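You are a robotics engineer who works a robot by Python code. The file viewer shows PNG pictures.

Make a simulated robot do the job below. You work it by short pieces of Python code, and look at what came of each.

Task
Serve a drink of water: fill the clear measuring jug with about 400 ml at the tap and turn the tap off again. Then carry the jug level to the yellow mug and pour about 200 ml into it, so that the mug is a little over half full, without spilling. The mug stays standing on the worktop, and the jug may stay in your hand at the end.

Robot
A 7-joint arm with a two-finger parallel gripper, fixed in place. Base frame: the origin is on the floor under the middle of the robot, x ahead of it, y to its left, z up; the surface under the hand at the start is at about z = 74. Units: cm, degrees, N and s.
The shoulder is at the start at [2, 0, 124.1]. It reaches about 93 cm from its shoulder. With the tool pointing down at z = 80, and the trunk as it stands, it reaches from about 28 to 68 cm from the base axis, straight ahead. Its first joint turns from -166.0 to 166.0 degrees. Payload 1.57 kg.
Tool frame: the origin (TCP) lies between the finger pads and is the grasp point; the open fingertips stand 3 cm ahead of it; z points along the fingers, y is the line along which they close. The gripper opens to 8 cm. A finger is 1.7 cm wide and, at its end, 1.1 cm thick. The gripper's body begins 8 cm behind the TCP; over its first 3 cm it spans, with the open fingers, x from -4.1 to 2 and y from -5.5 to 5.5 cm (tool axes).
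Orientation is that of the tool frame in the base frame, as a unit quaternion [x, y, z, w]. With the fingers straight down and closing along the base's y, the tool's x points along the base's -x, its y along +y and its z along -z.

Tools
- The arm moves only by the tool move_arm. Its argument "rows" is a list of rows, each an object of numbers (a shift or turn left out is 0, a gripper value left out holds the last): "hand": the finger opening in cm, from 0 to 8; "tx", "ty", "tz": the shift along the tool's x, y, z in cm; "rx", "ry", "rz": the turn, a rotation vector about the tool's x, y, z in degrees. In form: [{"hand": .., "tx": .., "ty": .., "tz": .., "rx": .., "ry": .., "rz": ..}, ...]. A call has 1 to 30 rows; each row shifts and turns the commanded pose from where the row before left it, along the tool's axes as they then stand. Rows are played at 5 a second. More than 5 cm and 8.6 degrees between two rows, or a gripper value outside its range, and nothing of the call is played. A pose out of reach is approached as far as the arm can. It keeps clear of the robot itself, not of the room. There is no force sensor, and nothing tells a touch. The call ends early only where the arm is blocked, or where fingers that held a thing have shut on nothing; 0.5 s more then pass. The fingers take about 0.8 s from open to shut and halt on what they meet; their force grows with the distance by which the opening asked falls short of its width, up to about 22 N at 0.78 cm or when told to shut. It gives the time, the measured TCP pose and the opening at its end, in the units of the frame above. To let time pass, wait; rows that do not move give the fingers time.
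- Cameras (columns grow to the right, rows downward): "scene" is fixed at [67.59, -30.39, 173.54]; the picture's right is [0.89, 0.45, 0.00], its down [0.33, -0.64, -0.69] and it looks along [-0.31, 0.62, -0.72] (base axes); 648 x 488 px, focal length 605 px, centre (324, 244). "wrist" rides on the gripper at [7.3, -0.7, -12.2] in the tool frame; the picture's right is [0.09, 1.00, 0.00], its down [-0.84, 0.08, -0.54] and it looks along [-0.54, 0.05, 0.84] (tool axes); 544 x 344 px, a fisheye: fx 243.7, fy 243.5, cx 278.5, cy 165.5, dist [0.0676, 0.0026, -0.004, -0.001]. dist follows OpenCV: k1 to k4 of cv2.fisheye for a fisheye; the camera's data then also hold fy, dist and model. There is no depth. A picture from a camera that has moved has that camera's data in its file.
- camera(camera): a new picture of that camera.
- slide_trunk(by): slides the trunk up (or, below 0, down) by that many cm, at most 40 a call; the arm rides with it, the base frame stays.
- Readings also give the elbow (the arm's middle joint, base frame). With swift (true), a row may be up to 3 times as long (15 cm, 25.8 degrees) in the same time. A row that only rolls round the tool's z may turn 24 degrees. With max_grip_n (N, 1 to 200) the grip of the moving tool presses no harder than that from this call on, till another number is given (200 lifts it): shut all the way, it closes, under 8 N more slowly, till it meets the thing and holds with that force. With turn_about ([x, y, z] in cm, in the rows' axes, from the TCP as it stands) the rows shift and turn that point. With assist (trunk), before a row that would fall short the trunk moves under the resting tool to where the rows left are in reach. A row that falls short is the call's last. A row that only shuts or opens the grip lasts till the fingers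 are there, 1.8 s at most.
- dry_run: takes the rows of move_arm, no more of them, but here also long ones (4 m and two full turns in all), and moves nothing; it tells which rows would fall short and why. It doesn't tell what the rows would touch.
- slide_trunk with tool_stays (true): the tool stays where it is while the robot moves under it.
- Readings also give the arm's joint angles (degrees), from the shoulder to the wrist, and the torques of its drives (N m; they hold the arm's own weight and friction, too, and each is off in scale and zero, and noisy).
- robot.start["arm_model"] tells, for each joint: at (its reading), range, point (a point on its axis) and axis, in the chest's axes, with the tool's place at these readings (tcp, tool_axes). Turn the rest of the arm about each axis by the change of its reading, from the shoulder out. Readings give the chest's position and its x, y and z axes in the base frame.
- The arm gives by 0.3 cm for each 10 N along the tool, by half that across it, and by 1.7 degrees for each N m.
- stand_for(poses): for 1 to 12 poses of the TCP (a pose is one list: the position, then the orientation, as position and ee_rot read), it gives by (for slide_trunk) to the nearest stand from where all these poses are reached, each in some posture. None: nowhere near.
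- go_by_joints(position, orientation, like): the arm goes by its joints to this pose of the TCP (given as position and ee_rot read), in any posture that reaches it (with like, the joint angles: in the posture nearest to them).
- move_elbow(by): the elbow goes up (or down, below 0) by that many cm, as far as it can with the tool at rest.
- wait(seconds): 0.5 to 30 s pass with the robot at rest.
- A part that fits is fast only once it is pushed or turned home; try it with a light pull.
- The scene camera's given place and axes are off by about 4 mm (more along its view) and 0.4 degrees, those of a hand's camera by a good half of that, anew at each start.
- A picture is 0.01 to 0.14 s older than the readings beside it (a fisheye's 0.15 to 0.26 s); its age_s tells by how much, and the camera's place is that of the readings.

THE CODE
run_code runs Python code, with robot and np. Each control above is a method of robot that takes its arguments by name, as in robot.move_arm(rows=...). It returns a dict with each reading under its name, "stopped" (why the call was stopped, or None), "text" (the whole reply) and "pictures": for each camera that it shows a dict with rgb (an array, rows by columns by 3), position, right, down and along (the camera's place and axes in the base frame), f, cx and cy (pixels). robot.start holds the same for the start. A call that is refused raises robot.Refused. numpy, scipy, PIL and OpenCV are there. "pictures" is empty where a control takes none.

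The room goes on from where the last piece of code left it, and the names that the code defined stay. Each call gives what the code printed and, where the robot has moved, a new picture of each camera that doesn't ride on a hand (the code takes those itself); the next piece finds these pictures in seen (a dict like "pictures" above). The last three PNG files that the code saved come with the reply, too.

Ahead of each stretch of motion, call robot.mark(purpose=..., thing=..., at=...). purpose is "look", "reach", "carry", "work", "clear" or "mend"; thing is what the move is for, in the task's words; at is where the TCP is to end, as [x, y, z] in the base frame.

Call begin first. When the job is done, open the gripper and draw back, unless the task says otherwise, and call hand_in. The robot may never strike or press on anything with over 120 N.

Request:
begin()

```text
The code runs in /workdir/runs/start0.
clock: 0.0
position: [31.35, 36.4, 131.63]
ee_rot: [-0.001, 1.0, 0.0, 0.0]
finger_gap: 8.02
joint angles: [-59.0, 15.6, -10.2, 86.5, 2.8, 78.1, 48.6]
joint torques: [-0.23, -17.03, -0.02, -7.83, 0.05, 0.04, 0.07]
elbow: [9.56, 10.66, 157.83]
trunk travel left (down, up): [-42.1, 5.9]
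chest position: [0.07, 0.05, 124.09]
chest axes: [[1.0, 0.0, 0.0], [0.0, 1.0, 0.0], [0.0, 0.0, 1.0]]
at 0 s; pictures: scene
```

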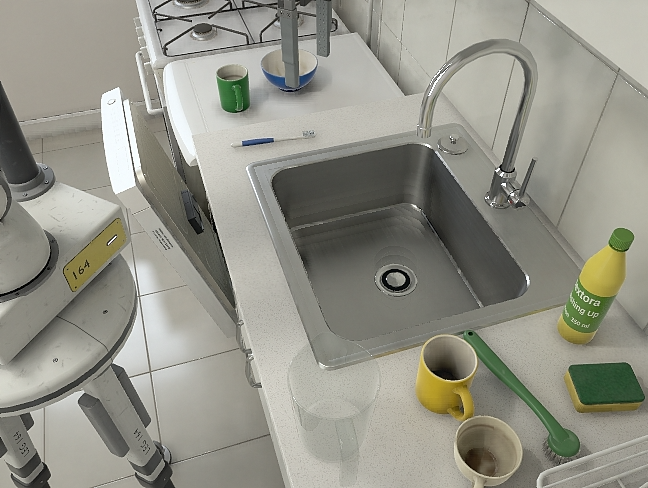

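```python
from PIL import Image
import cv2
s=robot.start
for k,v in s.items():
    if k!='pictures': print(k,v)
sc=s['pictures']['scene']
print({k:v for k,v in sc.items() if k!='rgb'})
w=robot.camera(camera='wrist')['pictures']['wrist']
print({k:v for k,v in w.items() if k!='rgb'})
Image.fromarray(w['rgb']).resize((1088,688),Image.LANCZOS).save('w.png')
Image.fromarray(sc['rgb']).resize((1620,1220),Image.LANCZOS).save('s.png')
```

```text
stopped None
text clock: 0.0
position: [31.35, 36.4, 131.63]
ee_rot: [-0.001, 1.0, 0.0, 0.0]
finger_gap: 8.02
joint angles: [-59.0, 15.6, -10.2, 86.5, 2.8, 78.1, 48.6]
joint torques: [-0.23, -17.03, -0.02, -7.83, 0.05, 0.04, 0.07]
elbow: [9.56, 10.66, 157.83]
trunk travel left (down, up): [-42.1, 5.9]
chest position: [0.07, 0.05, 124.09]
chest axes: [[1.0, 0.0, 0.0], [0.0, 1.0, 0.0], [0.0, 0.0, 1.0]]
clock 0.0
position [31.35, 36.4, 131.63]
ee_rot [-0.001, 1.0, 0.0, 0.0]
finger_gap 8.02
joint angles [-59.0, 15.6, -10.2, 86.5, 2.8, 78.1, 48.6]
joint torques [-0.23, -17.03, -0.02, -7.83, 0.05, 0.04, 0.07]
elbow [9.56, 10.66, 157.83]
trunk travel left (down, up) [-42.1, 5.9]
chest position [0.07, 0.05, 124.09]
chest axes [[1.0, 0.0, 0.0], [0.0, 1.0, 0.0], [0.0, 0.0, 1.0]]
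arm_model {'at': [-59.01, 15.62, -10.19, 86.49, 2.79, 78.13, 48.62], 'range': [[-164.0, 164.0], [-84.0, 118.0], [-147.0, 147.0], [2.0, 147.0], [-164.0, 164.0], [-115.0, 115.0], [-172.0, 172.0]], 'point': [[2.0, 0.0, -14.0], [2.0, 0.0, 0.0], [3.5, 2.49, 10.4], [9.18, 10.78, 33.76], [16.56, 19.4, 34.87], [31.52, 36.38, 30.12], [31.52, 36.38, 23.12]], 'axis': [[0.0, 0.0, -1.0], [-0.8573, 0.5148, 0.0], [0.1386, 0.2308, 0.9631], [-0.756, 0.6528, -0.0477], [0.647, 0.7342, -0.2056], [-0.7503, 0.6611, 0.0], [0.0, 0.0, -1.0]], 'slides': [False, False, False, False, False, False, False], 'tcp': [31.52, 36.38, 7.62], 'tool_axes': [[-1.0, 0.0001, 0.0], [0.0001, 1.0, 0.0], [0.0, 0.0, -1.0]]}
{'position': array([ 67.59, -30.39, 173.54]), 'right': array([0.8928, 0.4504, 0.    ]), 'down': array([ 0.3251, -0.6444, -0.6921]), 'along': array([-0.3117,  0.618 , -0.7218]), 'f': 605.1, 'cx': 324.0, 'cy': 244.0, 'age_s': 0.085}
{'position': array([ 24.26,  35.66, 143.75]), 'right': array([-0.0926,  0.9957,  0.0011]), 'down': array([0.8363, 0.0772, 0.5428]), 'along': array([ 0.5404,  0.0512, -0.8399]), 'f': 243.7, 'cx': 278.5, 'cy': 165.5, 'fy': 243.5, 'dist': array([ 0.0676,  0.0026, -0.004 , -0.001 ]), 'model': 'fisheye', 'age_s': 0.182}
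at 0 s; pictures: w.png, s.png
```

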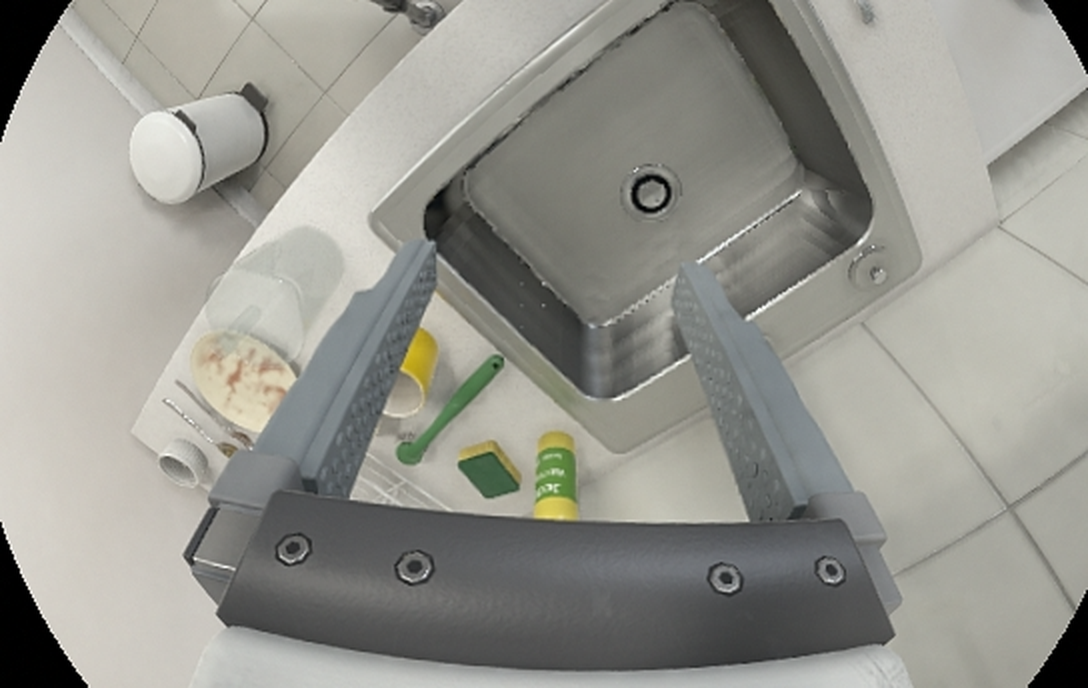

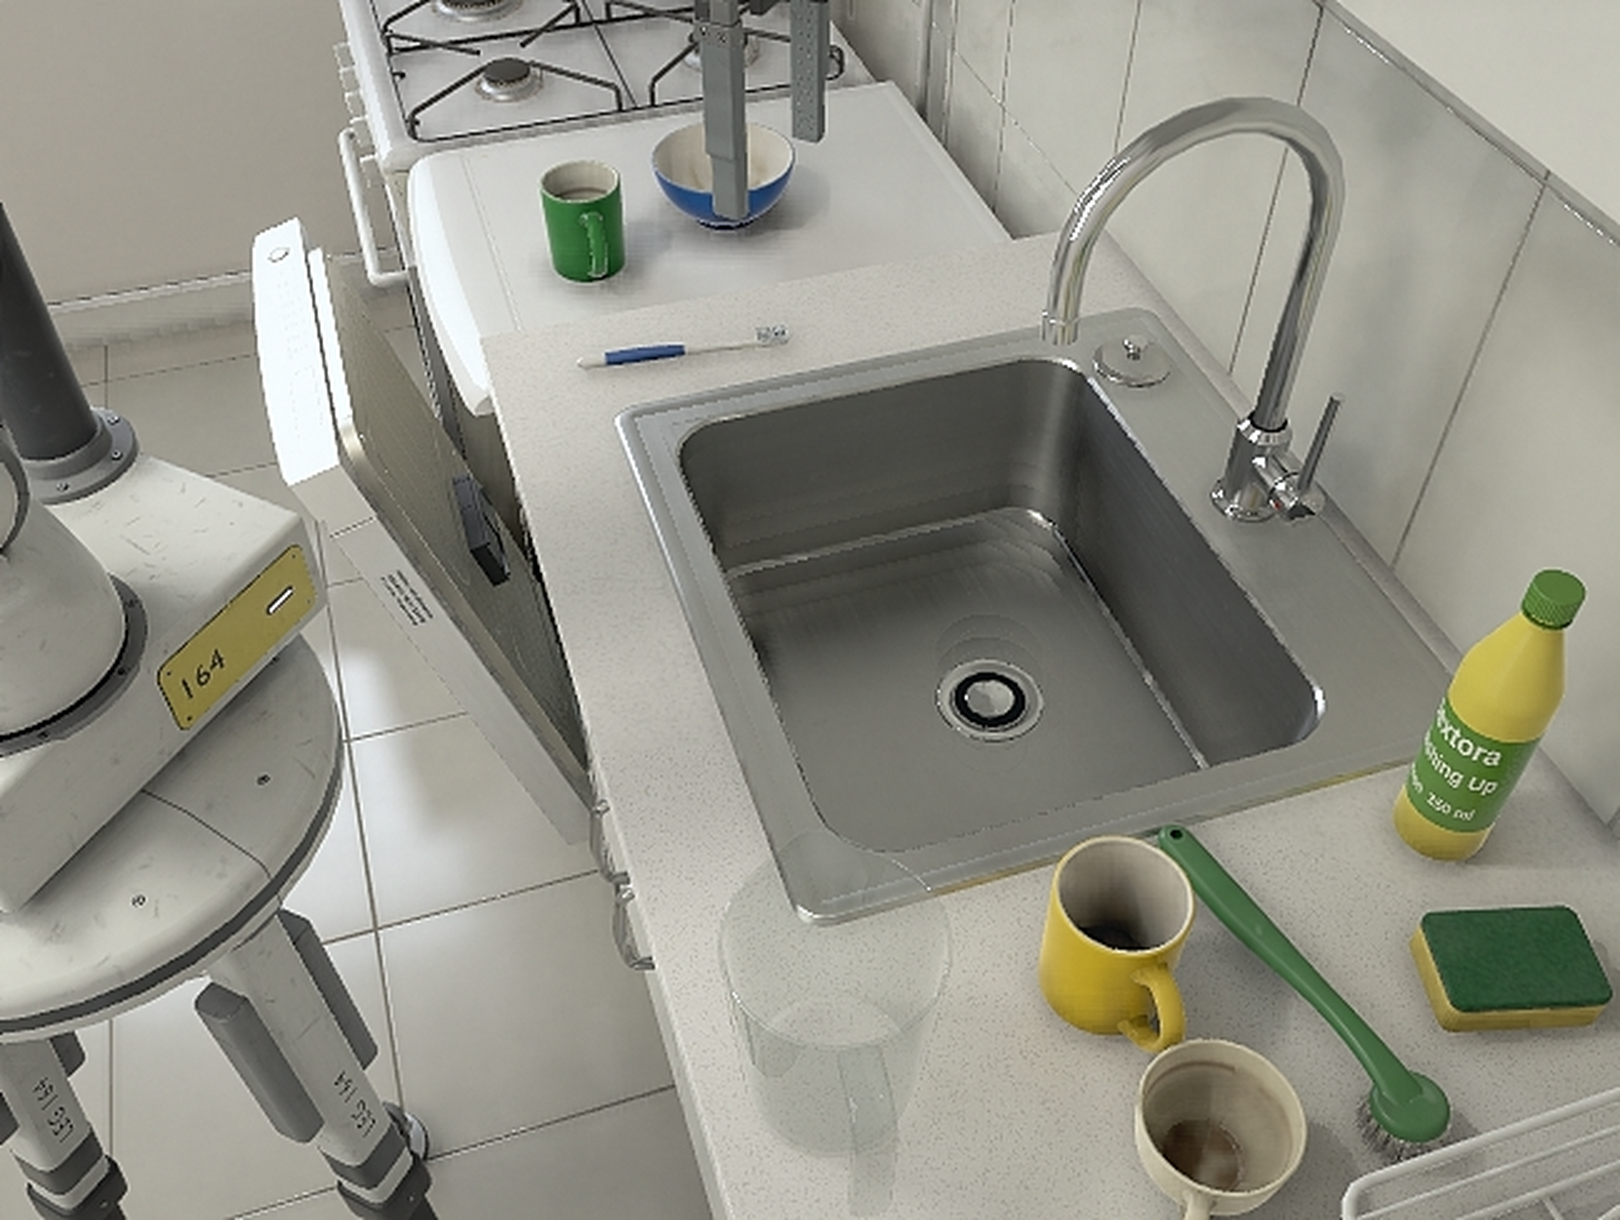

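```python
from scipy.spatial.transform import Rotation as Rot
np.set_printoptions(precision=2,suppress=True)
def ray(c,u,v):
    if c.get('model')=='fisheye':
        K=np.array([[c['f'],0,c['cx']],[0,c['fy'],c['cy']],[0,0,1.]])
        xd=(u-c['cx'])/c['f']; yd=(v-c['cy'])/c['fy']; td=np.hypot(xd,yd); k=c['dist']
        t=td
        for _ in range(30):
            f=t*(1+k[0]*t**2+k[1]*t**4+k[2]*t**6+k[3]*t**8)-td
            t-=f/(1+3*k[0]*t**2+5*k[1]*t**4+7*k[2]*t**6+9*k[3]*t**8)
        d=np.array([np.sin(t)*xd/max(td,1e-9),np.sin(t)*yd/max(td,1e-9),np.cos(t)])
    else:
        d=np.array([(u-c['cx'])/c['f'],(v-c['cy'])/c['f'],1.]); d/=np.linalg.norm(d)
    d=d[0]*np.array(c['right'])+d[1]*np.array(c['down'])+d[2]*np.array(c['along'])
    return np.array(c['position']),d/np.linalg.norm(d)
def proj(c,P):
    P=np.atleast_2d(P)-np.array(c['position'])
    x=P@np.array(c['right']);y=P@np.array(c['down']);z=P@np.array(c['along'])
    if c.get('model')=='fisheye':
        r=np.hypot(x,y);t=np.arctan2(r,z);k=c['dist'];td=t*(1+k[0]*t**2+k[1]*t**4+k[2]*t**6+k[3]*t**8)
        return np.c_[c['cx']+c['f']*td*x/r,c['cy']+c['fy']*td*y/r]
    return np.c_[c['cx']+c['f']*x/z,c['cy']+c['f']*y/z]
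def atz(c,u,v,z):
    o,d=ray(c,u,v);return o+d*(z-o[2])/d[2]
def tri(*obs):
    A=np.zeros((3,3));b=np.zeros(3);R=[]
    for c,u,v in obs:
        o,d=ray(c,u,v);M=np.eye(3)-np.outer(d,d);A+=M;b+=M@o;R.append((o,M))
    p=np.linalg.solve(A,b);return p,[round(float(np.linalg.norm(M@(p-o))),2) for o,M in R]
def crop(c,box,sc_,name,enh=None,grid=True,pts=None):
    x0,y0,x1,y1=box
    im=c['rgb'][y0:y1,x0:x1].astype(np.float32)
    if enh: im=np.clip((im-enh[0])*255/(enh[1]-enh[0]),0,255)
    im=cv2.resize(im,None,fx=sc_,fy=sc_,interpolation=cv2.INTER_CUBIC).clip(0,255).astype(np.uint8).copy()
    if grid:
        st=10 if sc_>=5 else 20
        for x in range((x0//st+1)*st,x1,st):
            X=int((x-x0+.5)*sc_);cv2.line(im,(X,0),(X,8),(255,0,0),1);cv2.putText(im,str(x),(X-12,20),0,0.4,(255,0,0),1)
        for y in range((y0//st+1)*st,y1,st):
            Y=int((y-y0+.5)*sc_);cv2.line(im,(0,Y),(8,Y),(255,0,0),1);cv2.putText(im,str(y),(10,Y+4),0,0.4,(255,0,0),1)
    if pts is not None:
        for u,v in pts:
            cv2.circle(im,(int((u-x0+.5)*sc_),int((v-y0+.5)*sc_)),1,(255,0,0),-1)
    Image.fromarray(im).save(name)
def avgcam(name,n=8):
    L=[robot.camera(camera=name)['pictures'][name] for _ in range(n)]
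    c=dict(L[-1]);c['rgb']=np.mean([l['rgb'].astype(np.float32) for l in L],0);return c
sc0=avgcam('scene',10); w0=avgcam('wrist',10)
print(np.std(sc0['rgb']-sc['rgb']))
crop(sc0,(270,315,410,488),7,'a.png',enh=(120,210))
crop(sc0,(400,25,560,225),6,'b.png')
crop(w0,(70,90,240,240),7,'c.png',enh=(100,230))
```

```text
0.8130747
at 0 s; pictures: a.png, b.png, c.png
```

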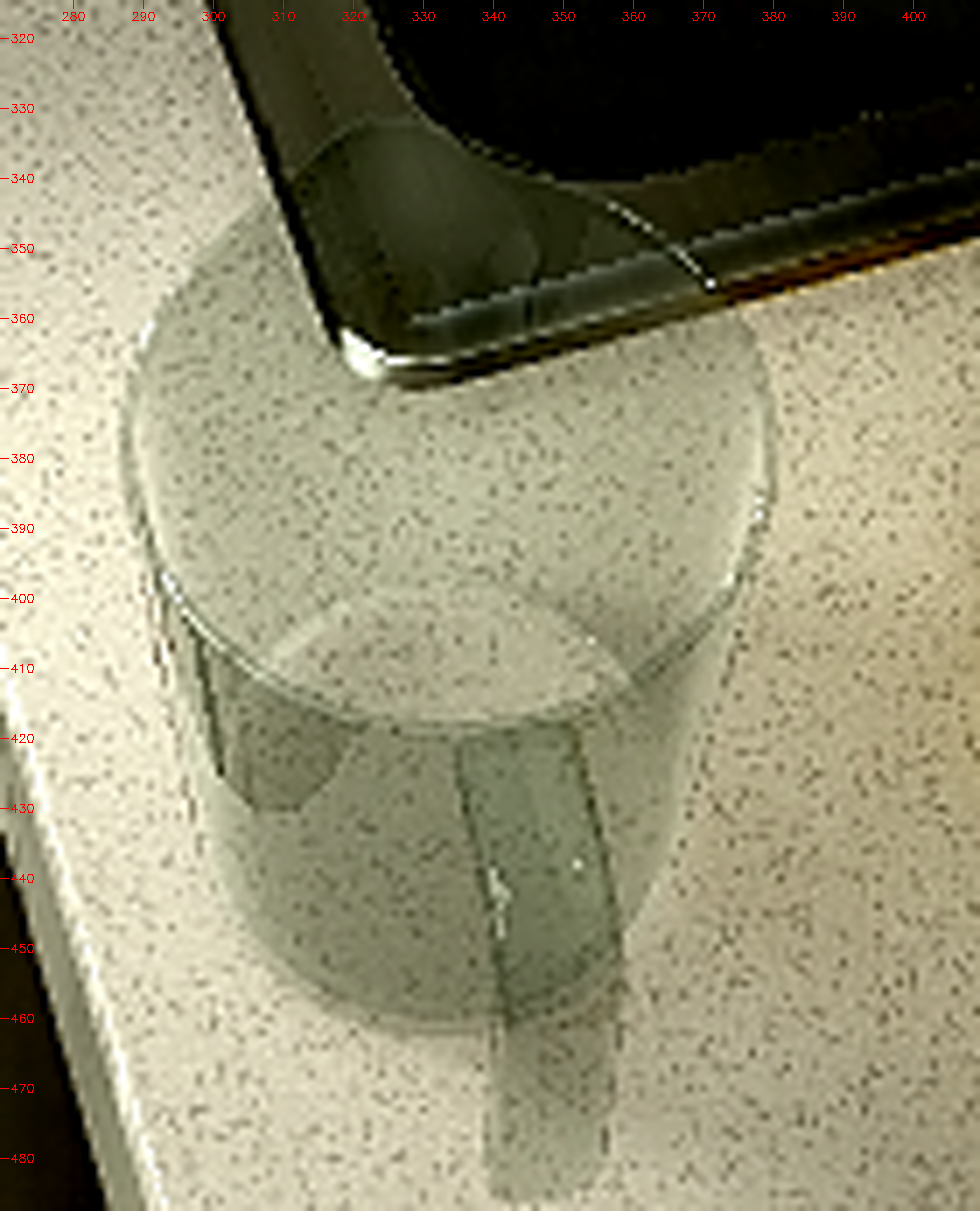

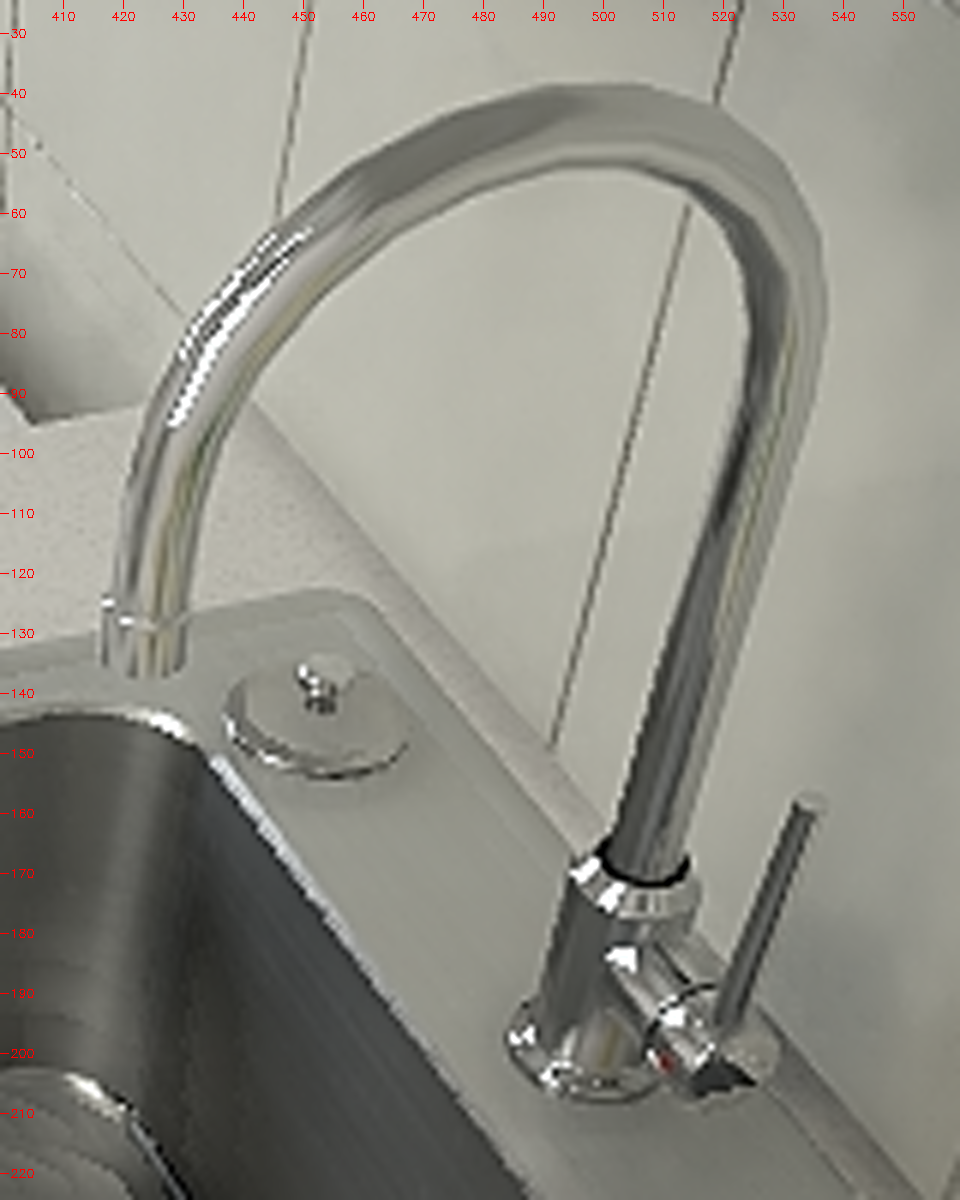

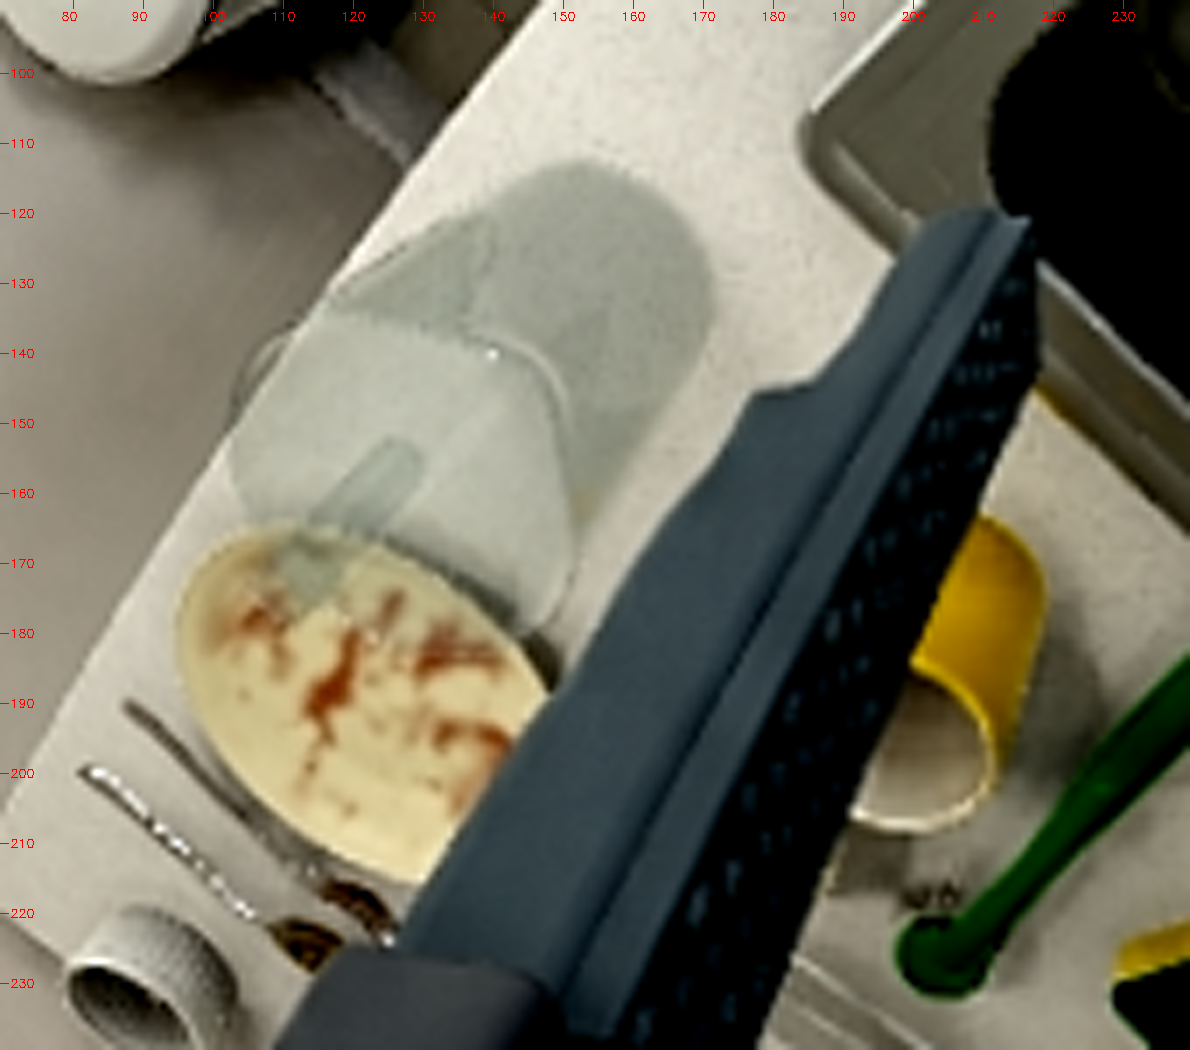

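```python
print('drain',tri((sc0,395.5,279.5),(w0,325,96)))
print('brush hole',tri((sc0,469.5,333),(w0,248.5,181)))
print('plug knob',tri((sc0,453.5,136.5),(w0,439,136.5)))
print('sink corner',tri((sc0,321,367.5),(w0,184,108)))
print('jug spout',tri((sc0,324.5,331.5),(w0,146,141)))
print('brush head',tri((sc0,564,442),(w0,204,226)))
crop(w0,(180,0,470,240),5,'a.png')
crop(sc0,(235,110,590,380),4,'b.png')
crop(sc0,(400,320,540,488),7,'c.png')
```

```text
drain (array([43.33, 51.2 , 75.15]), [0.18, 0.18])
brush hole (array([62.7 , 31.47, 92.74]), [0.1, 0.1])
plug knob (array([43.9 , 78.69, 94.32]), [0.37, 0.37])
sink corner (array([43.93, 15.55, 91.7 ]), [0.03, 0.03])
jug spout (array([ 45.67,  12.73, 105.83]), [0.22, 0.22])
brush head (array([79.9 , 18.35, 94.42]), [0.14, 0.14])
at 0 s; pictures: a.png, b.png, c.png
```

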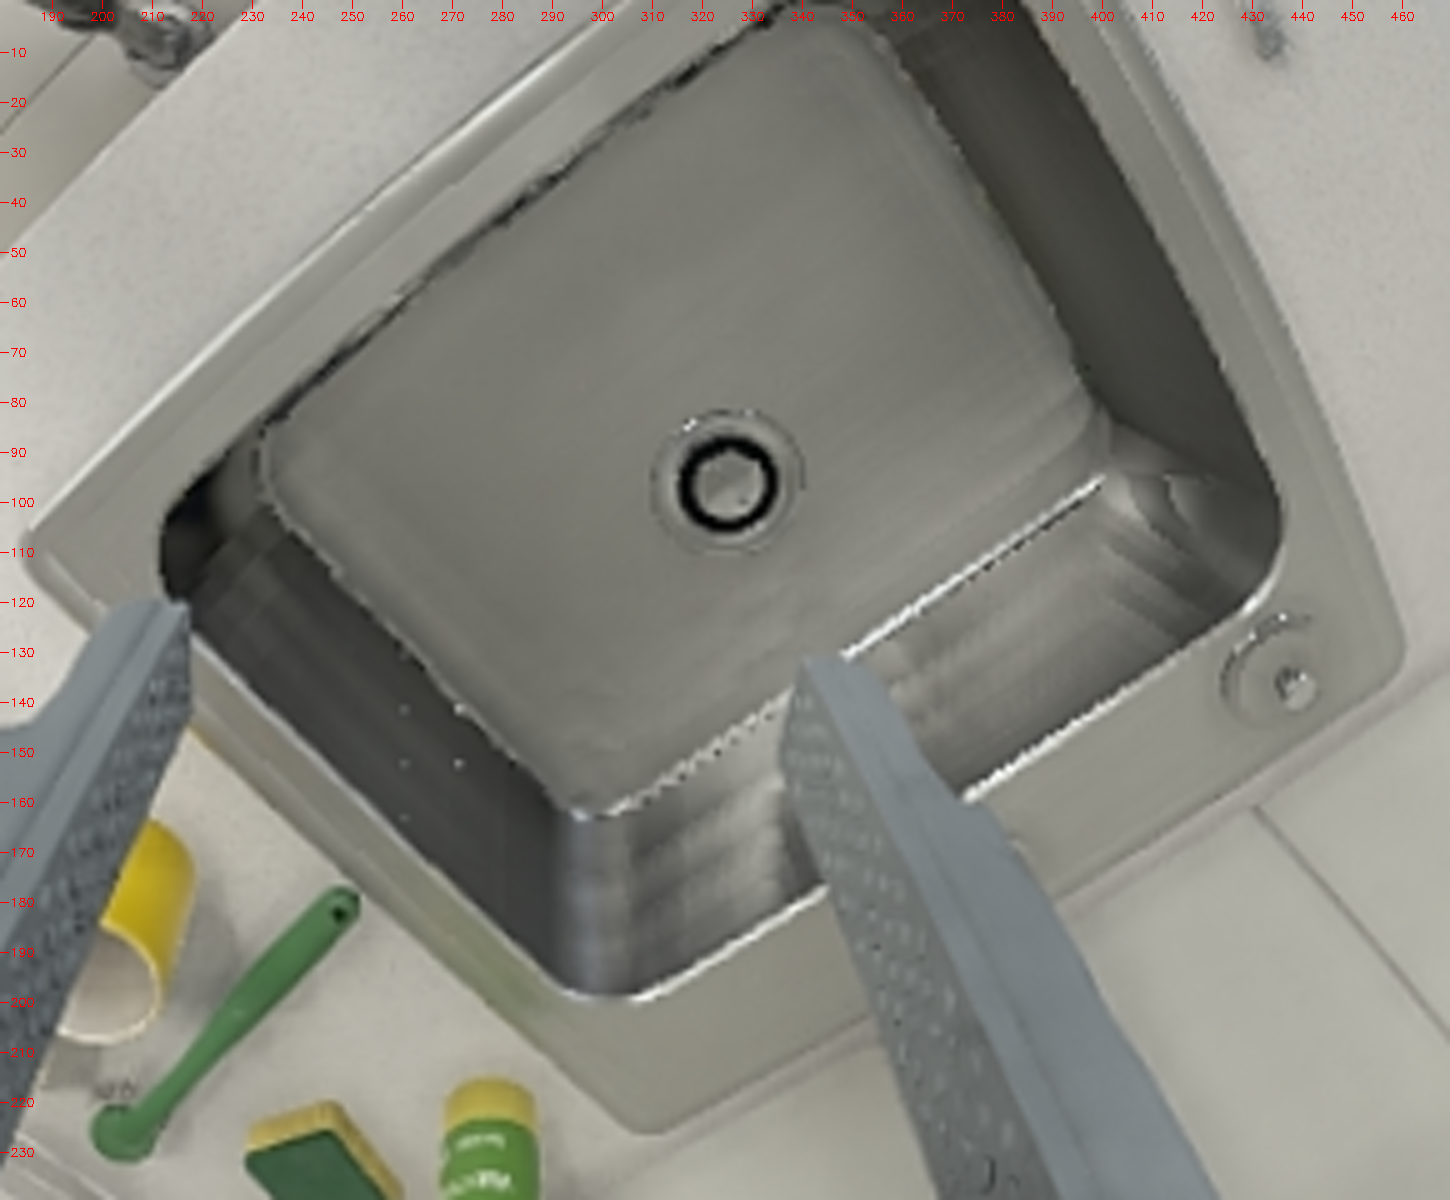

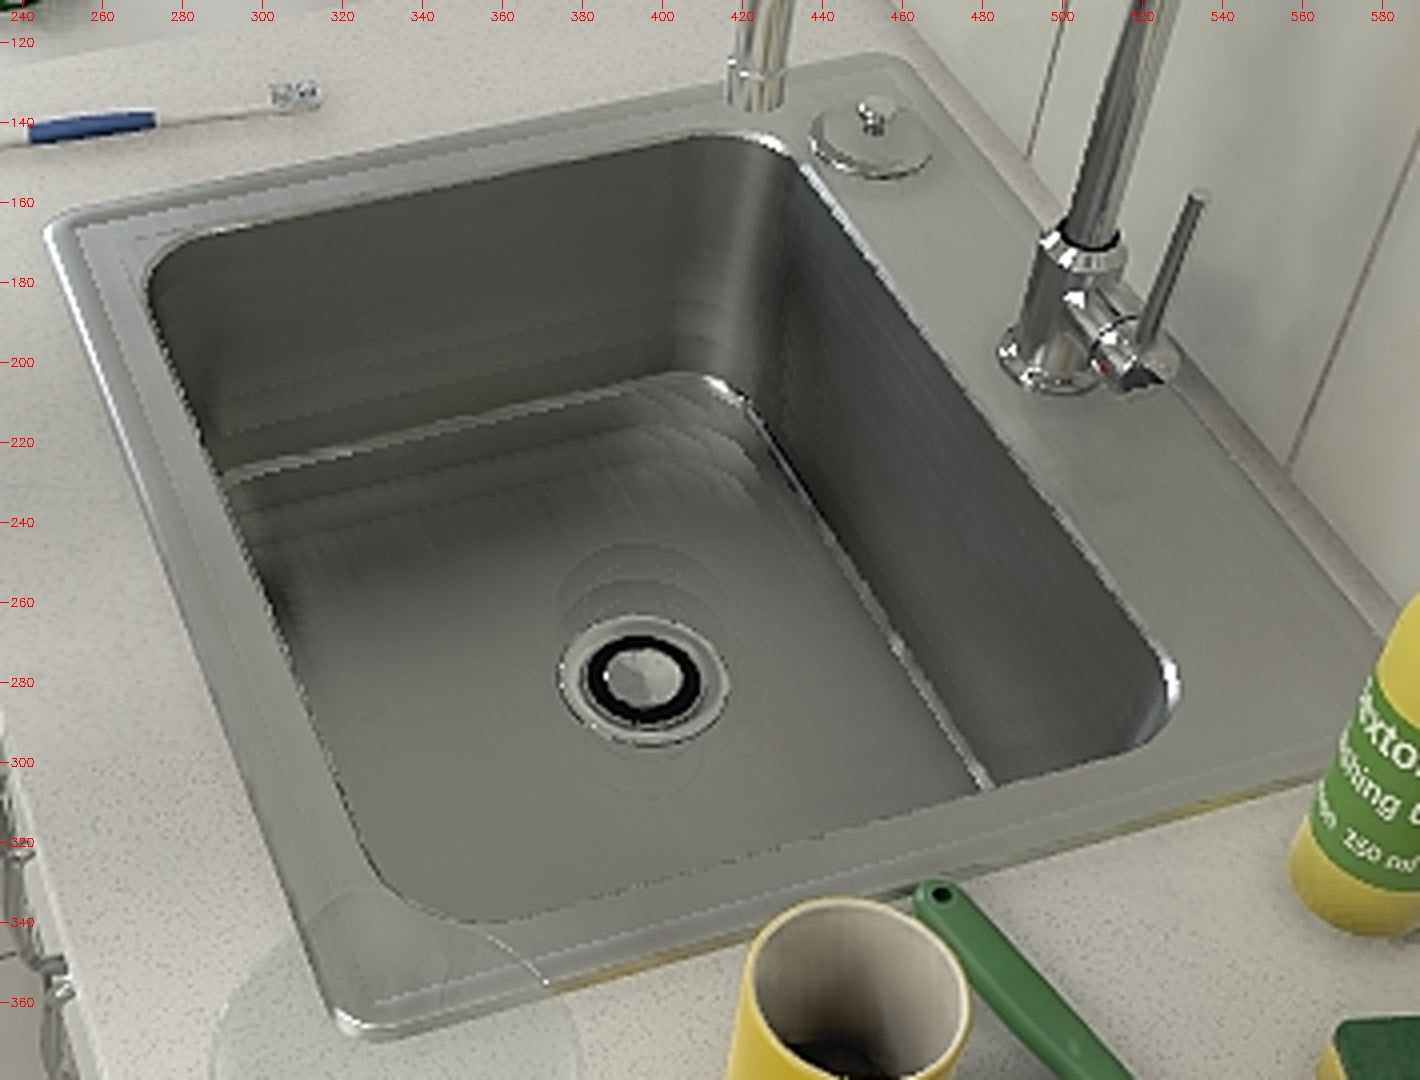

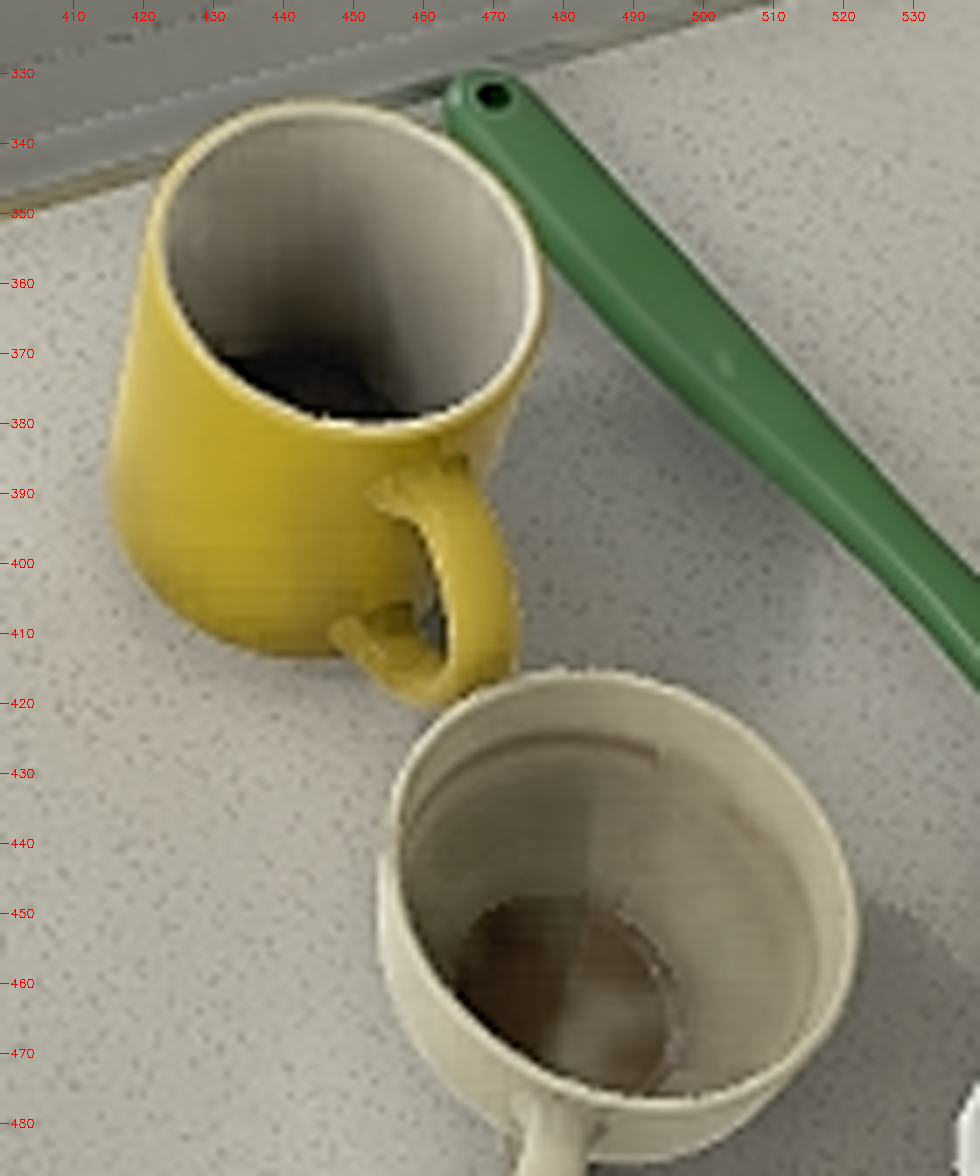

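```python
from scipy.optimize import least_squares
ZW=91.0
for n,uv in dict(fl=(245,167),fr=(318,364),bl=(455,122.5),r1=(335,369),r2=(560,305),l1=(255,162),l2=(450,122.5),e1=(193,136),e2=(291,485)).items():
    print(n,atz(sc0,*uv,91.3))
print('br',atz(w0,309,226,91.3),'bl',atz(w0,460,131,91.3))
print('bowl', [atz(sc0,*uv,91.3) for uv in [(272,185),(322,316),(290,167),(400,144),(440,155),(520,263),(370,338.5),(510,299)]])
print('tap base',atz(sc0,497.5,199,91.6))
def fitcirc(c,pts,z):
    P=np.array([atz(c,u,v,z)[:2] for u,v in pts])
    r=least_squares(lambda p:np.linalg.norm(P-p[:2],axis=1)-p[2],[*P.mean(0),5]);return r.x,np.abs(r.fun).max()
def cp(box,s,L): return [(box[0]+x/s-.5,box[1]+y/s-.5) for x,y in L]
jr=cp((270,315),7,[(120,420),(140,330),(200,262),(150,560),(250,680),(450,730),(620,695),(740,585),(777,440),(750,340),(690,255)])
jb=cp((270,315),7,[(205,850),(250,945),(340,1015),(440,1035),(560,1005),(640,920),(670,840)])
for z in (104,105,106,107): print(z,fitcirc(sc0,jr,z))
print('jug base',fitcirc(sc0,jb,91.2))
mr=cp((400,320),7,[(147,230),(180,150),(310,98),(450,135),(535,230),(545,300),(490,400),(370,437),(240,395),(165,305)])
mb=cp((400,320),7,[(108,490),(135,570),(210,635),(300,658)])
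for z in (99,100,101,102): print(z,fitcirc(sc0,mr,z))
print('mug base',fitcirc(sc0,mb,91.5))
mrw=cp((70,90),7,[(912,660),(975,700),(1000,770),(970,818),(910,832),(855,818)])
for z in (99,100,101,102): print(z,fitcirc(w0,mrw,z))
jrw=cp((70,90),7,[(235,400),(270,340),(330,315),(578,545),(560,610),(520,640),(245,505)])
for z in (104,105,106,107): print(z,fitcirc(w0,jrw,z))
```

```text
fl [ 6.65 52.82 91.3 ]
fr [43.07 16.11 91.3 ]
bl [41.67 88.83 91.3 ]
r1 [45.88 16.5  91.3 ]
r2 [74.79 45.32 91.3 ]
l1 [ 7.67 55.25 91.3 ]
l2 [40.63 88.3  91.3 ]
e1 [-9.8  56.97 91.3 ]
e2 [48.55 -2.62 91.3 ]
br [79.6  50.45 91.3 ] bl [42.22 87.35 91.3 ]
bowl [array([14.79, 50.32, 91.3 ]), array([39.37, 24.82, 91.3 ]), array([15.26, 57.17, 91.3 ]), array([33.3 , 75.36, 91.3 ]), array([42.6 , 75.61, 91.3 ]), array([66.23, 51.86, 91.3 ]), array([48.46, 24.27, 91.3 ]), array([66.78, 42.75, 91.3 ])]
tap base [57.83 66.8  91.6 ]
104 (array([49.53,  8.18,  6.17]), np.float64(0.11062372091518391))
105 (array([49.79,  7.63,  6.08]), np.float64(0.1090329282388387))
106 (array([50.05,  7.07,  6.  ]), np.float64(0.10744213569191352))
107 (array([50.31,  6.52,  5.91]), np.float64(0.10585134309967703))
jug base (array([49.94,  7.13,  4.86]), np.float64(0.05414197139541965))
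99 (array([61.74, 21.39,  4.1 ]), np.float64(0.08569646076544402))
100 (array([61.82, 20.69,  4.04]), np.float64(0.08454678999790621))
101 (array([61.89, 20.  ,  3.99]), np.float64(0.0833971191663232))
102 (array([61.97, 19.3 ,  3.93]), np.float64(0.08224744840988585))
mug base (array([61.86, 20.07,  3.73]), np.float64(0.0032331177313005277))
99 (array([63.84, 19.03,  4.13]), np.float64(0.051741217387904825))
100 (array([62.96, 19.4 ,  4.04]), np.float64(0.050584988969895495))
101 (array([62.08, 19.77,  3.94]), np.float64(0.049428760693352114))
102 (array([61.19, 20.14,  3.85]), np.float64(0.04827253231030415))
104 (array([51.49,  5.62,  6.13]), np.float64(0.1033405815995403))
105 (array([50.8 ,  6.37,  5.97]), np.float64(0.10074081850949135))
106 (array([50.12,  7.13,  5.82]), np.float64(0.09814105551245156))
107 (array([49.43,  7.88,  5.67]), np.float64(0.09554129232381481))
at 0 s; pictures: none, as the robot has not moved
```

```python
A=np.array([1,1,0])/2**.5;B=np.array([-1,1,0])/2**.5;Z=np.array([0,0,1.])
def ab(p): return np.array([p@A,p@B,p[2]])
def xy(a,b,z): return a*A+b*B+z*Z
def atplane(c,u,v,n,d0):
    o,d=ray(c,u,v);return o+d*(d0-o@n)/(d@n)
print('handle end',tri((sc0,347.5,485),(w0,127,153)))
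print('handle top',tri((sc0,348,440),(w0,113,174)))
print('bl corner',tri((sc0,458,123.3),(w0,460,131)))
print('bowl bl',tri((sc0,424,144.5),(w0,435,110)),'bowl br',tri((sc0,528,289),(w0,300,199.5)),'bowl fr',tri((sc0,337,336.5),(w0,211,110)))
print('tooth',tri((sc0,312,133),(w0,433,8)))
for z in (91.3,91.8,92.3): print('tap base',ab(atz(sc0,497.5,199,z)))
for b in (5.5,6,6.5):
  print(b)
  for n,uv in dict(out=(423.3,133.5),out2=(424,125),o3=(426,110),top=(500,45),riser=(530,85),rb=(507.5,167),base=(497.5,199)).items():
    print('  ',n,ab(atplane(sc0,*uv,B,b)))
for n,uv in dict(hubend=(523,201),hubring=(516,196),levb=(520.5,195),levt=(534.3,158.3),side=(505,184)).items():
    print(n,ab(atplane(sc0,*uv,A,87.8)))
print('wall',ab(atz(sc0,491,149,91.3)),ab(atz(sc0,556,227,91.3)))
print('bottle',ab(atz(sc0,577,328,91.3)),atz(sc0,577,328,91.3))
cr=cp((400,320),7,[(392,830),(440,715),(580,668),(760,725),(858,900),(810,1050),(660,1108),(480,1030)])
print('cup',fitcirc(sc0,cr,98))
print('plate',fitcirc(w0,cp((70,90),7,[(175,620),(280,525),(450,590),(545,690),(410,882),(260,800)]),93))
print('rack',atz(sc0,538,478,101),atz(sc0,646,436,101))
```

```text
handle end (array([55.77, -0.54, 94.66]), [0.18, 0.18])
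handle top (array([ 55.21,   0.98, 104.29]), [0.17, 0.17])
bl corner (array([42.41, 87.61, 91.63]), [0.46, 0.46])
bowl bl (array([38.11, 76.7 , 91.53]), [0.43, 0.43]) bowl br (array([68.94, 46.08, 91.44]), [0.15, 0.15]) bowl fr (array([43.83, 21.99, 91.9 ]), [0.26, 0.26])
tooth (array([15.45, 66.66, 94.01]), [0.21, 0.21])
tap base [88.35  6.62 91.3 ]
tap base [87.97  6.16 91.8 ]
tap base [87.59  5.7  92.3 ]
5.5
   out [ 68.61   5.5  112.65]
   out2 [ 68.51   5.5  114.39]
   o3 [ 68.49   5.5  117.34]
   top [ 79.86   5.5  126.87]
   riser [ 87.61   5.5  118.31]
   rb [ 87.69   5.5  100.6 ]
   base [87.43  5.5  92.51]
6
   out [ 68.89   6.   112.24]
   out2 [ 68.79   6.   114.  ]
   o3 [ 68.77   6.   116.96]
   top [ 80.22   6.   126.56]
   riser [ 88.02   6.   117.94]
   rb [ 88.1    6.   100.12]
   base [87.84  6.   91.97]
6.5
   out [ 69.18   6.5  111.84]
   out2 [ 69.08   6.5  113.6 ]
   o3 [ 69.05   6.5  116.59]
   top [ 80.58   6.5  126.25]
   riser [ 88.43   6.5  117.57]
   rb [88.51  6.5  99.63]
   base [88.25  6.5  91.43]
hubend [87.8  -1.21 97.64]
hubring [87.8   1.01 97.01]
levb [87.8  -0.09 98.18]
levt [ 87.8   -0.65 107.25]
side [87.8   5.   96.75]
wall [95.27 21.75 91.3 ] [95.05 -4.1  91.3 ]
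bottle [ 84.86 -25.9   91.3 ] [78.32 41.69 91.3 ]
cup (array([70.69, 11.44,  4.34]), np.float64(0.08474283665230242))
plate (array([70.99, -7.77, 10.  ]), np.float64(0.1057945767615216))
rack [ 77.1    8.33 101.  ] [ 88.13  19.94 101.  ]
at 0 s; pictures: none, as the robot has not moved
```

```python
from scipy.spatial.transform import Slerp, RotationSpline
from scipy.interpolate import CubicSpline, PchipInterpolator
am=s['arm_model']
def FK(q,cz=124.09):
    R=np.eye(3);t=np.zeros(3);pts=[]
    for i in range(7):
        p=np.array(am['point'][i]);ax=np.array(am['axis'][i]);ax=ax/np.linalg.norm(ax)
        pts.append(R@p+t)
        Ri=Rot.from_rotvec(ax*np.radians(q[i]-am['at'][i])).as_matrix()
        t=R@(p-Ri@p)+t;R=R@Ri
    o=np.array([0,0,cz])
    return R@np.array(am['tcp'])+t+o,Rot.from_matrix(R@np.array(am['tool_axes']).T),np.array(pts)+o
rng=np.array(am['range'])
def IK(p,R,q0,cz=124.09):
    def f(q):
        P,RR,_=FK(q,cz);return np.r_[P-p,30*(RR*R.inv()).as_rotvec(),0.003*(q-q0)]
    r=least_squares(f,np.clip(q0,rng[:,0]+.1,rng[:,1]-.1),bounds=(rng[:,0],rng[:,1]));return r.x,np.linalg.norm(r.fun[:6])
def hv(deg): return np.array([np.cos(np.radians(deg)),np.sin(np.radians(deg)),0])
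def Rt(xdir,tilt=0):
    # tool down, tool x toward xdir; tilt>0 swings the fingers toward -x(tool)
    x=hv(xdir);z=-Z;y=np.cross(z,x)
    return Rot.from_matrix(np.c_[x,y,z])*Rot.from_rotvec([0,-np.radians(tilt),0])
st=s
def cur(): return np.array(st['position']),Rot.from_quat(st['ee_rot'])
def rows_from(poses,hands=None,start=None):
    p,R=start or cur();rows=[]
    for i,(p2,R2) in enumerate(poses):
        t=R.inv().apply(p2-p);r=np.degrees((R.inv()*R2).as_rotvec())
        d=dict(tx=t[0],ty=t[1],tz=t[2],rx=r[0],ry=r[1],rz=r[2]);d={k:round(float(v),4) for k,v in d.items()}
        if hands is not None and hands[i] is not None: d['hand']=float(hands[i])
        rows.append(d);p,R=p2,R2
    return rows
def path(wps,v=3.5,w=7.5,start=None,ramp=3):
    W=[start or cur()]+[(np.array(p,float),R) for p,R in wps]
    P=np.array([x[0] for x in W]);Rs=Rot.concatenate([x[1] for x in W])
    k=np.r_[0,np.cumsum([max(np.linalg.norm(P[i+1]-P[i])/v,np.degrees((Rs[i].inv()*Rs[i+1]).magnitude())/w,1e-3) for i in range(len(W)-1)])]
    fp=PchipInterpolator(k,P);Q=Rs.as_quat()
    for i in range(1,len(Q)):
        if Q[i]@Q[i-1]<0:Q[i]*=-1
    fq=PchipInterpolator(k,Q);fr=lambda u:Rot.from_quat(fq(u))
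    u=np.linspace(0,k[-1],600);pp=fp(u);rr=fr(u)
    ds=np.maximum(np.linalg.norm(np.diff(pp,axis=0),axis=1)/v,np.degrees((rr[:-1].inv()*rr[1:]).magnitude())/w)+1e-9
    S=np.r_[0,np.cumsum(ds)]
    n=1
    while True:
        i=np.arange(n);sp=np.minimum(1,np.minimum(i+1,n-i)/(ramp+0.0))
        if sp.sum()>=S[-1]:break
        n+=1
    uu=np.interp(np.cumsum(sp)/sp.sum()*S[-1],S,u)
    return [(fp(x),fr(x)) for x in uu]
def show(r):
    print({k:r[k] for k in ('clock','position','ee_rot','finger_gap','joint angles','joint torques','elbow','chest position','stopped')})
def play(rows,**kw):
    global st
    for i in range(0,len(rows),30):
        st=robot.move_arm(rows=rows[i:i+30],**kw)
        if st['stopped']:break
    show(st);return st
def simq(poses,q=None,cz=None):
    q=np.array(st['joint angles'] if q is None else q,float);cz=cz or st['chest position'][2];out=[]
    for p,R in poses:
        q,e=IK(p,R,q,cz);out.append((q,e))
    return out
JC=np.array([50.05,7.1,0]);HD=-53
G=JC+9.5*hv(HD)+100*Z
pp=path([([46,8,124],Rt(-110)),(G+13*Z,Rt(HD)),(G,Rt(HD))])
print(len(pp));print(robot.dry_run(rows=rows_from(pp)[:30])['text'])
o=simq(pp);print(o[-1])
S0=xy(68.9,6,83.3)+9.5*hv(-135)
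p2=path([(G+6*Z,Rt(HD)),(xy(52,-2,106),Rt(-125)),(S0,Rt(-135))],start=pp[-1]);o2=simq(p2,o[-1][0]);print(len(p2),o2[-1])
for yaw in (10,20,30):
  for pit in (15,25,35):
    for cz in (124,110):
        R=Rt(-135+yaw,90-pit);L=xy(87.9,-0.5,105)-R.apply([0,0,1.8])
        q,e=IK(L,R,o2[-1][0],cz);print(yaw,pit,cz,q,round(e,2),ab(FK(q,cz)[2][5]))
```

```text
24
every row is in reach
(array([  -3.33,   47.64,   -5.52,   91.44,    6.2 ,   41.22, -132.07]), np.float64(3.1855275718331154e-05))
23 (array([-62.93,  75.07, -18.39,  70.08,  28.81,  39.25, -10.03]), np.float64(9.068450298361843e-05))
10 15 124 [-38.37  73.76   7.96  57.33 -27.22 -26.4   13.42] 0.0 [ 64.78  -4.57 111.29]
10 15 110 [ -66.47   70.24  -54.95   62.25  144.18   36.9  -101.3 ] 0.01 [ 64.79  -4.58 111.3 ]
10 25 124 [-61.26  79.25 -46.26  54.12 136.69  31.01 -99.68] 0.01 [ 66.22  -4.33 115.28]
10 25 110 [-31.93  60.18  23.54  55.77  12.94   3.43 -35.78] 0.0 [ 66.21  -4.32 115.27]
10 35 124 [-38.14  72.51  12.39  45.94  22.58   9.58 -39.47] 0.0 [ 68.3   -3.95 118.94]
10 35 110 [-44.47  61.25  -4.52  43.67  33.1   23.67 -34.9 ] 0.0 [ 68.3   -3.96 118.94]
20 15 124 [ -49.74   78.72  -26.49   51.33  139.86   40.92 -125.48] 0.01 [ 65.85  -8.53 111.3 ]
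20 15 110 [ -49.9    63.5   -24.83   56.78  123.96   37.11 -113.06] 0.01 [ 65.85  -8.53 111.3 ]
20 25 124 [ -41.93   74.3    -6.7    48.13  105.8    26.32 -112.27] 0.01 [ 67.22  -8.04 115.28]
20 25 110 [-26.12  64.7   33.43  50.01  24.2   13.81 -60.31] 0.01 [ 67.21  -8.03 115.27]
20 35 124 [-34.49  75.98  17.12  39.29  32.52  19.91 -59.96] 0.0 [ 69.2   -7.31 118.94]
20 35 110 [-39.6   64.79   1.39  36.51  37.96  32.54 -49.23] 0.0 [ 69.2   -7.31 118.94]
30 15 124 [ -19.07   91.26   59.54   39.21   34.     20.15 -106.46] 0.01 [ 67.58 -12.24 111.29]
30 15 110 [-17.93  74.84  52.97  46.3   31.64  19.96 -89.35] 0.01 [ 67.58 -12.24 111.3 ]
30 25 124 [-27.18  82.64  32.52  35.71  43.68  25.64 -90.42] 0.01 [ 68.83 -11.51 115.27]
30 25 110 [-30.28  67.97  19.74  38.3   46.62  32.1  -76.61] 0.0 [ 68.83 -11.51 115.27]
30 35 124 [-36.19  83.53   7.4   22.03  44.25  37.65 -67.82] 0.0 [ 70.66 -10.45 118.94]
30 35 110 [-37.76  76.7   -1.77  12.39  42.3   50.16 -52.56] 0.07 [ 70.59 -10.43 118.92]
at 0 s; pictures: scene
```

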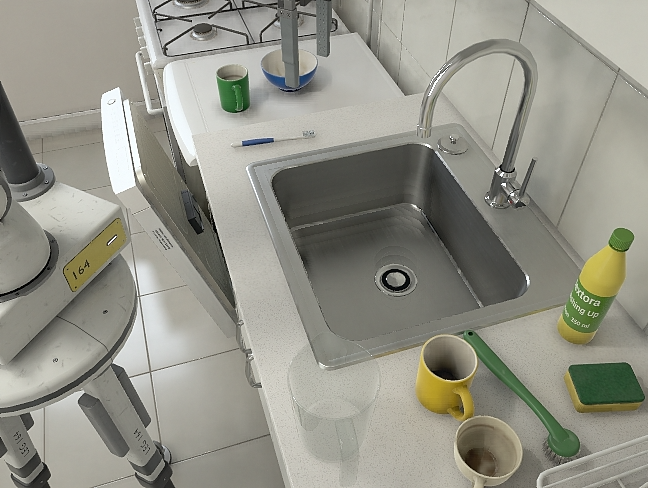

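```python
pts=[]
for b in range(-2,16,2):
    p=atplane(sc0,423.3,133.5,B,b);uv=proj(w0,p)[0];print(b,ab(p),uv);pts.append(uv)
pts+=list(proj(w0,[xy(88,6,z) for z in range(92,118,2)]))+list(proj(w0,[xy(88,-.4,z) for z in range(98,108,1)]))
crop(w0,(320,120,470,290),6,'a.png',pts=pts)
cl=cp((400,25),6,[(148,600),(156,520),(175,430),(230,325),(310,238),(410,170),(510,135),(610,124),(700,142),(760,195),(787,270),(786,340),(760,450),(700,660),(655,830)])
def model(p):
    sw,R,h,zb=p;base=atz(sc0,497.5,199,zb);d=hv(-135+sw)
    t=np.linspace(0,np.pi,300)
    P=[base*[1,1,0]+Z*z for z in np.linspace(92,h,300)]+[base*[1,1,0]+Z*(h+R*np.sin(x))+d*R*(1-np.cos(x)) for x in t]+[base*[1,1,0]+2*R*d+Z*z for z in np.linspace(h,h-8,100)]
    return proj(sc0,np.array(P))
for sw in (-20,-10,-5,0,5,10,20):
    f=lambda p:[np.linalg.norm(m-c,axis=1).min() for m in [model([sw,p[0],p[1],91.9])] for c in cl]
    r=least_squares(f,[9.5,117],diff_step=1e-3);print(sw,r.x,np.sqrt(np.mean(r.fun**2)))
```

```text
-2 [ 64.37  -2.   118.76] [323.15 208.44]
0 [ 65.5   -0.   117.13] [337.03 198.49]
2 [ 66.63   2.   115.5 ] [349.79 189.18]
4 [ 67.76   4.   113.87] [361.48 180.5 ]
6 [ 68.89   6.   112.24] [372.17 172.44]
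8 [ 70.02   8.   110.61] [381.93 164.97]
10 [ 71.16  10.   108.99] [390.86 158.05]
12 [ 72.29  12.   107.36] [399.02 151.64]
14 [ 73.42  14.   105.73] [406.49 145.7 ]
-20 [  8.15 117.06] 2.933167723179804
-10 [  8.67 117.27] 1.671946567144834
-5 [  9.06 117.32] 1.0578379017835913
0 [  9.58 117.26] 0.7453329985444718
5 [ 10.24 117.18] 1.2126526867472118
10 [ 11.14 116.95] 2.0520035733306785
20 [ 14.45 115.36] 3.479260028928905
at 0 s; pictures: a.png
```

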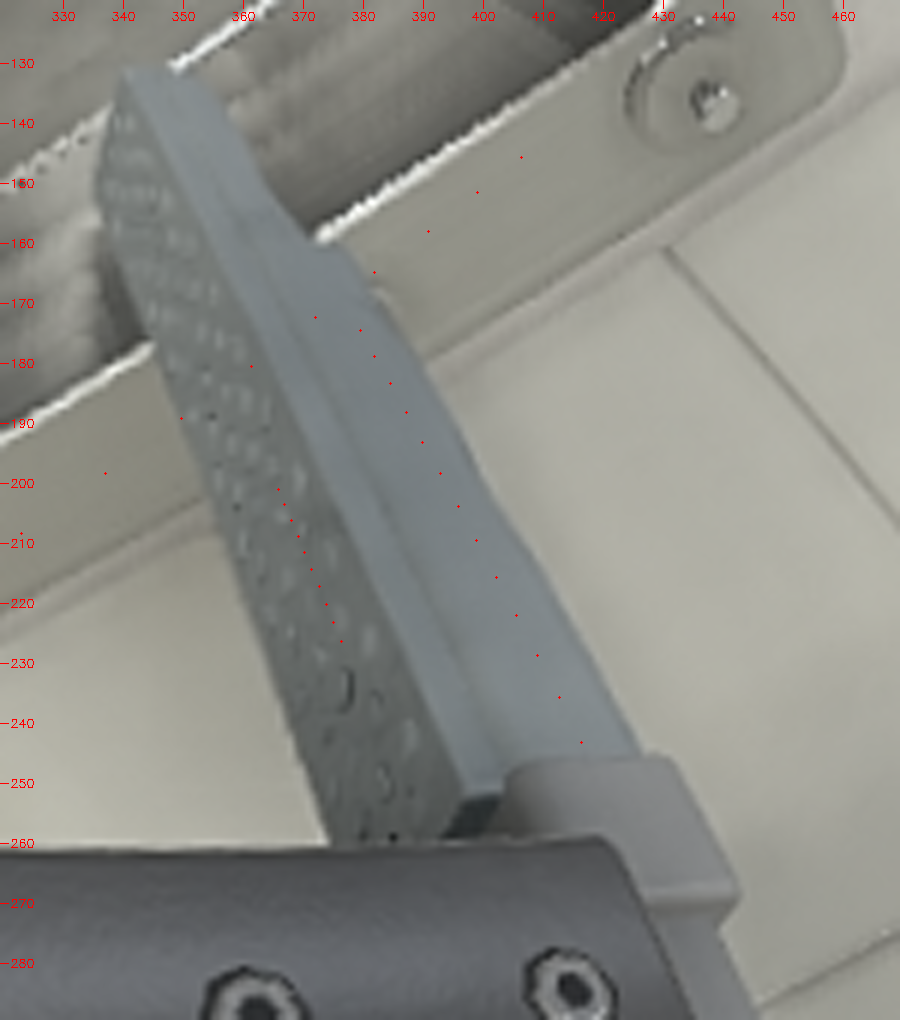

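```python
robot.mark(purpose='reach',thing='clear measuring jug',at=G.tolist())
pp=path([([44,4.5,117],Rt(-112))],v=4,w=8)
play(rows_from(pp))
w1=avgcam('wrist',6)
Image.fromarray(w1['rgb'].astype(np.uint8)).resize((1088,688),Image.LANCZOS).save('w.png')
print(proj(w1,[G,JC+106*Z]))
crop(w1,(140,50,340,260),6,'a.png',enh=(100,230))
```

```text
{'clock': 2.9, 'position': [44.1, 4.36, 117.25], 'ee_rot': [-0.56, 0.828, -0.001, 0.0], 'finger_gap': 8.02, 'joint angles': [-18.9, 16.6, -15.0, 111.4, 5.2, 52.6, -66.9], 'joint torques': [-0.53, -16.59, -0.49, -6.27, -0.05, -0.08, 0.09], 'elbow': [14.79, 3.43, 157.62], 'chest position': [0.07, 0.05, 124.09], 'stopped': None}
[[177.51  79.27]
 [232.7  139.83]]
at 3 s; pictures: scene, w.png, a.png
```

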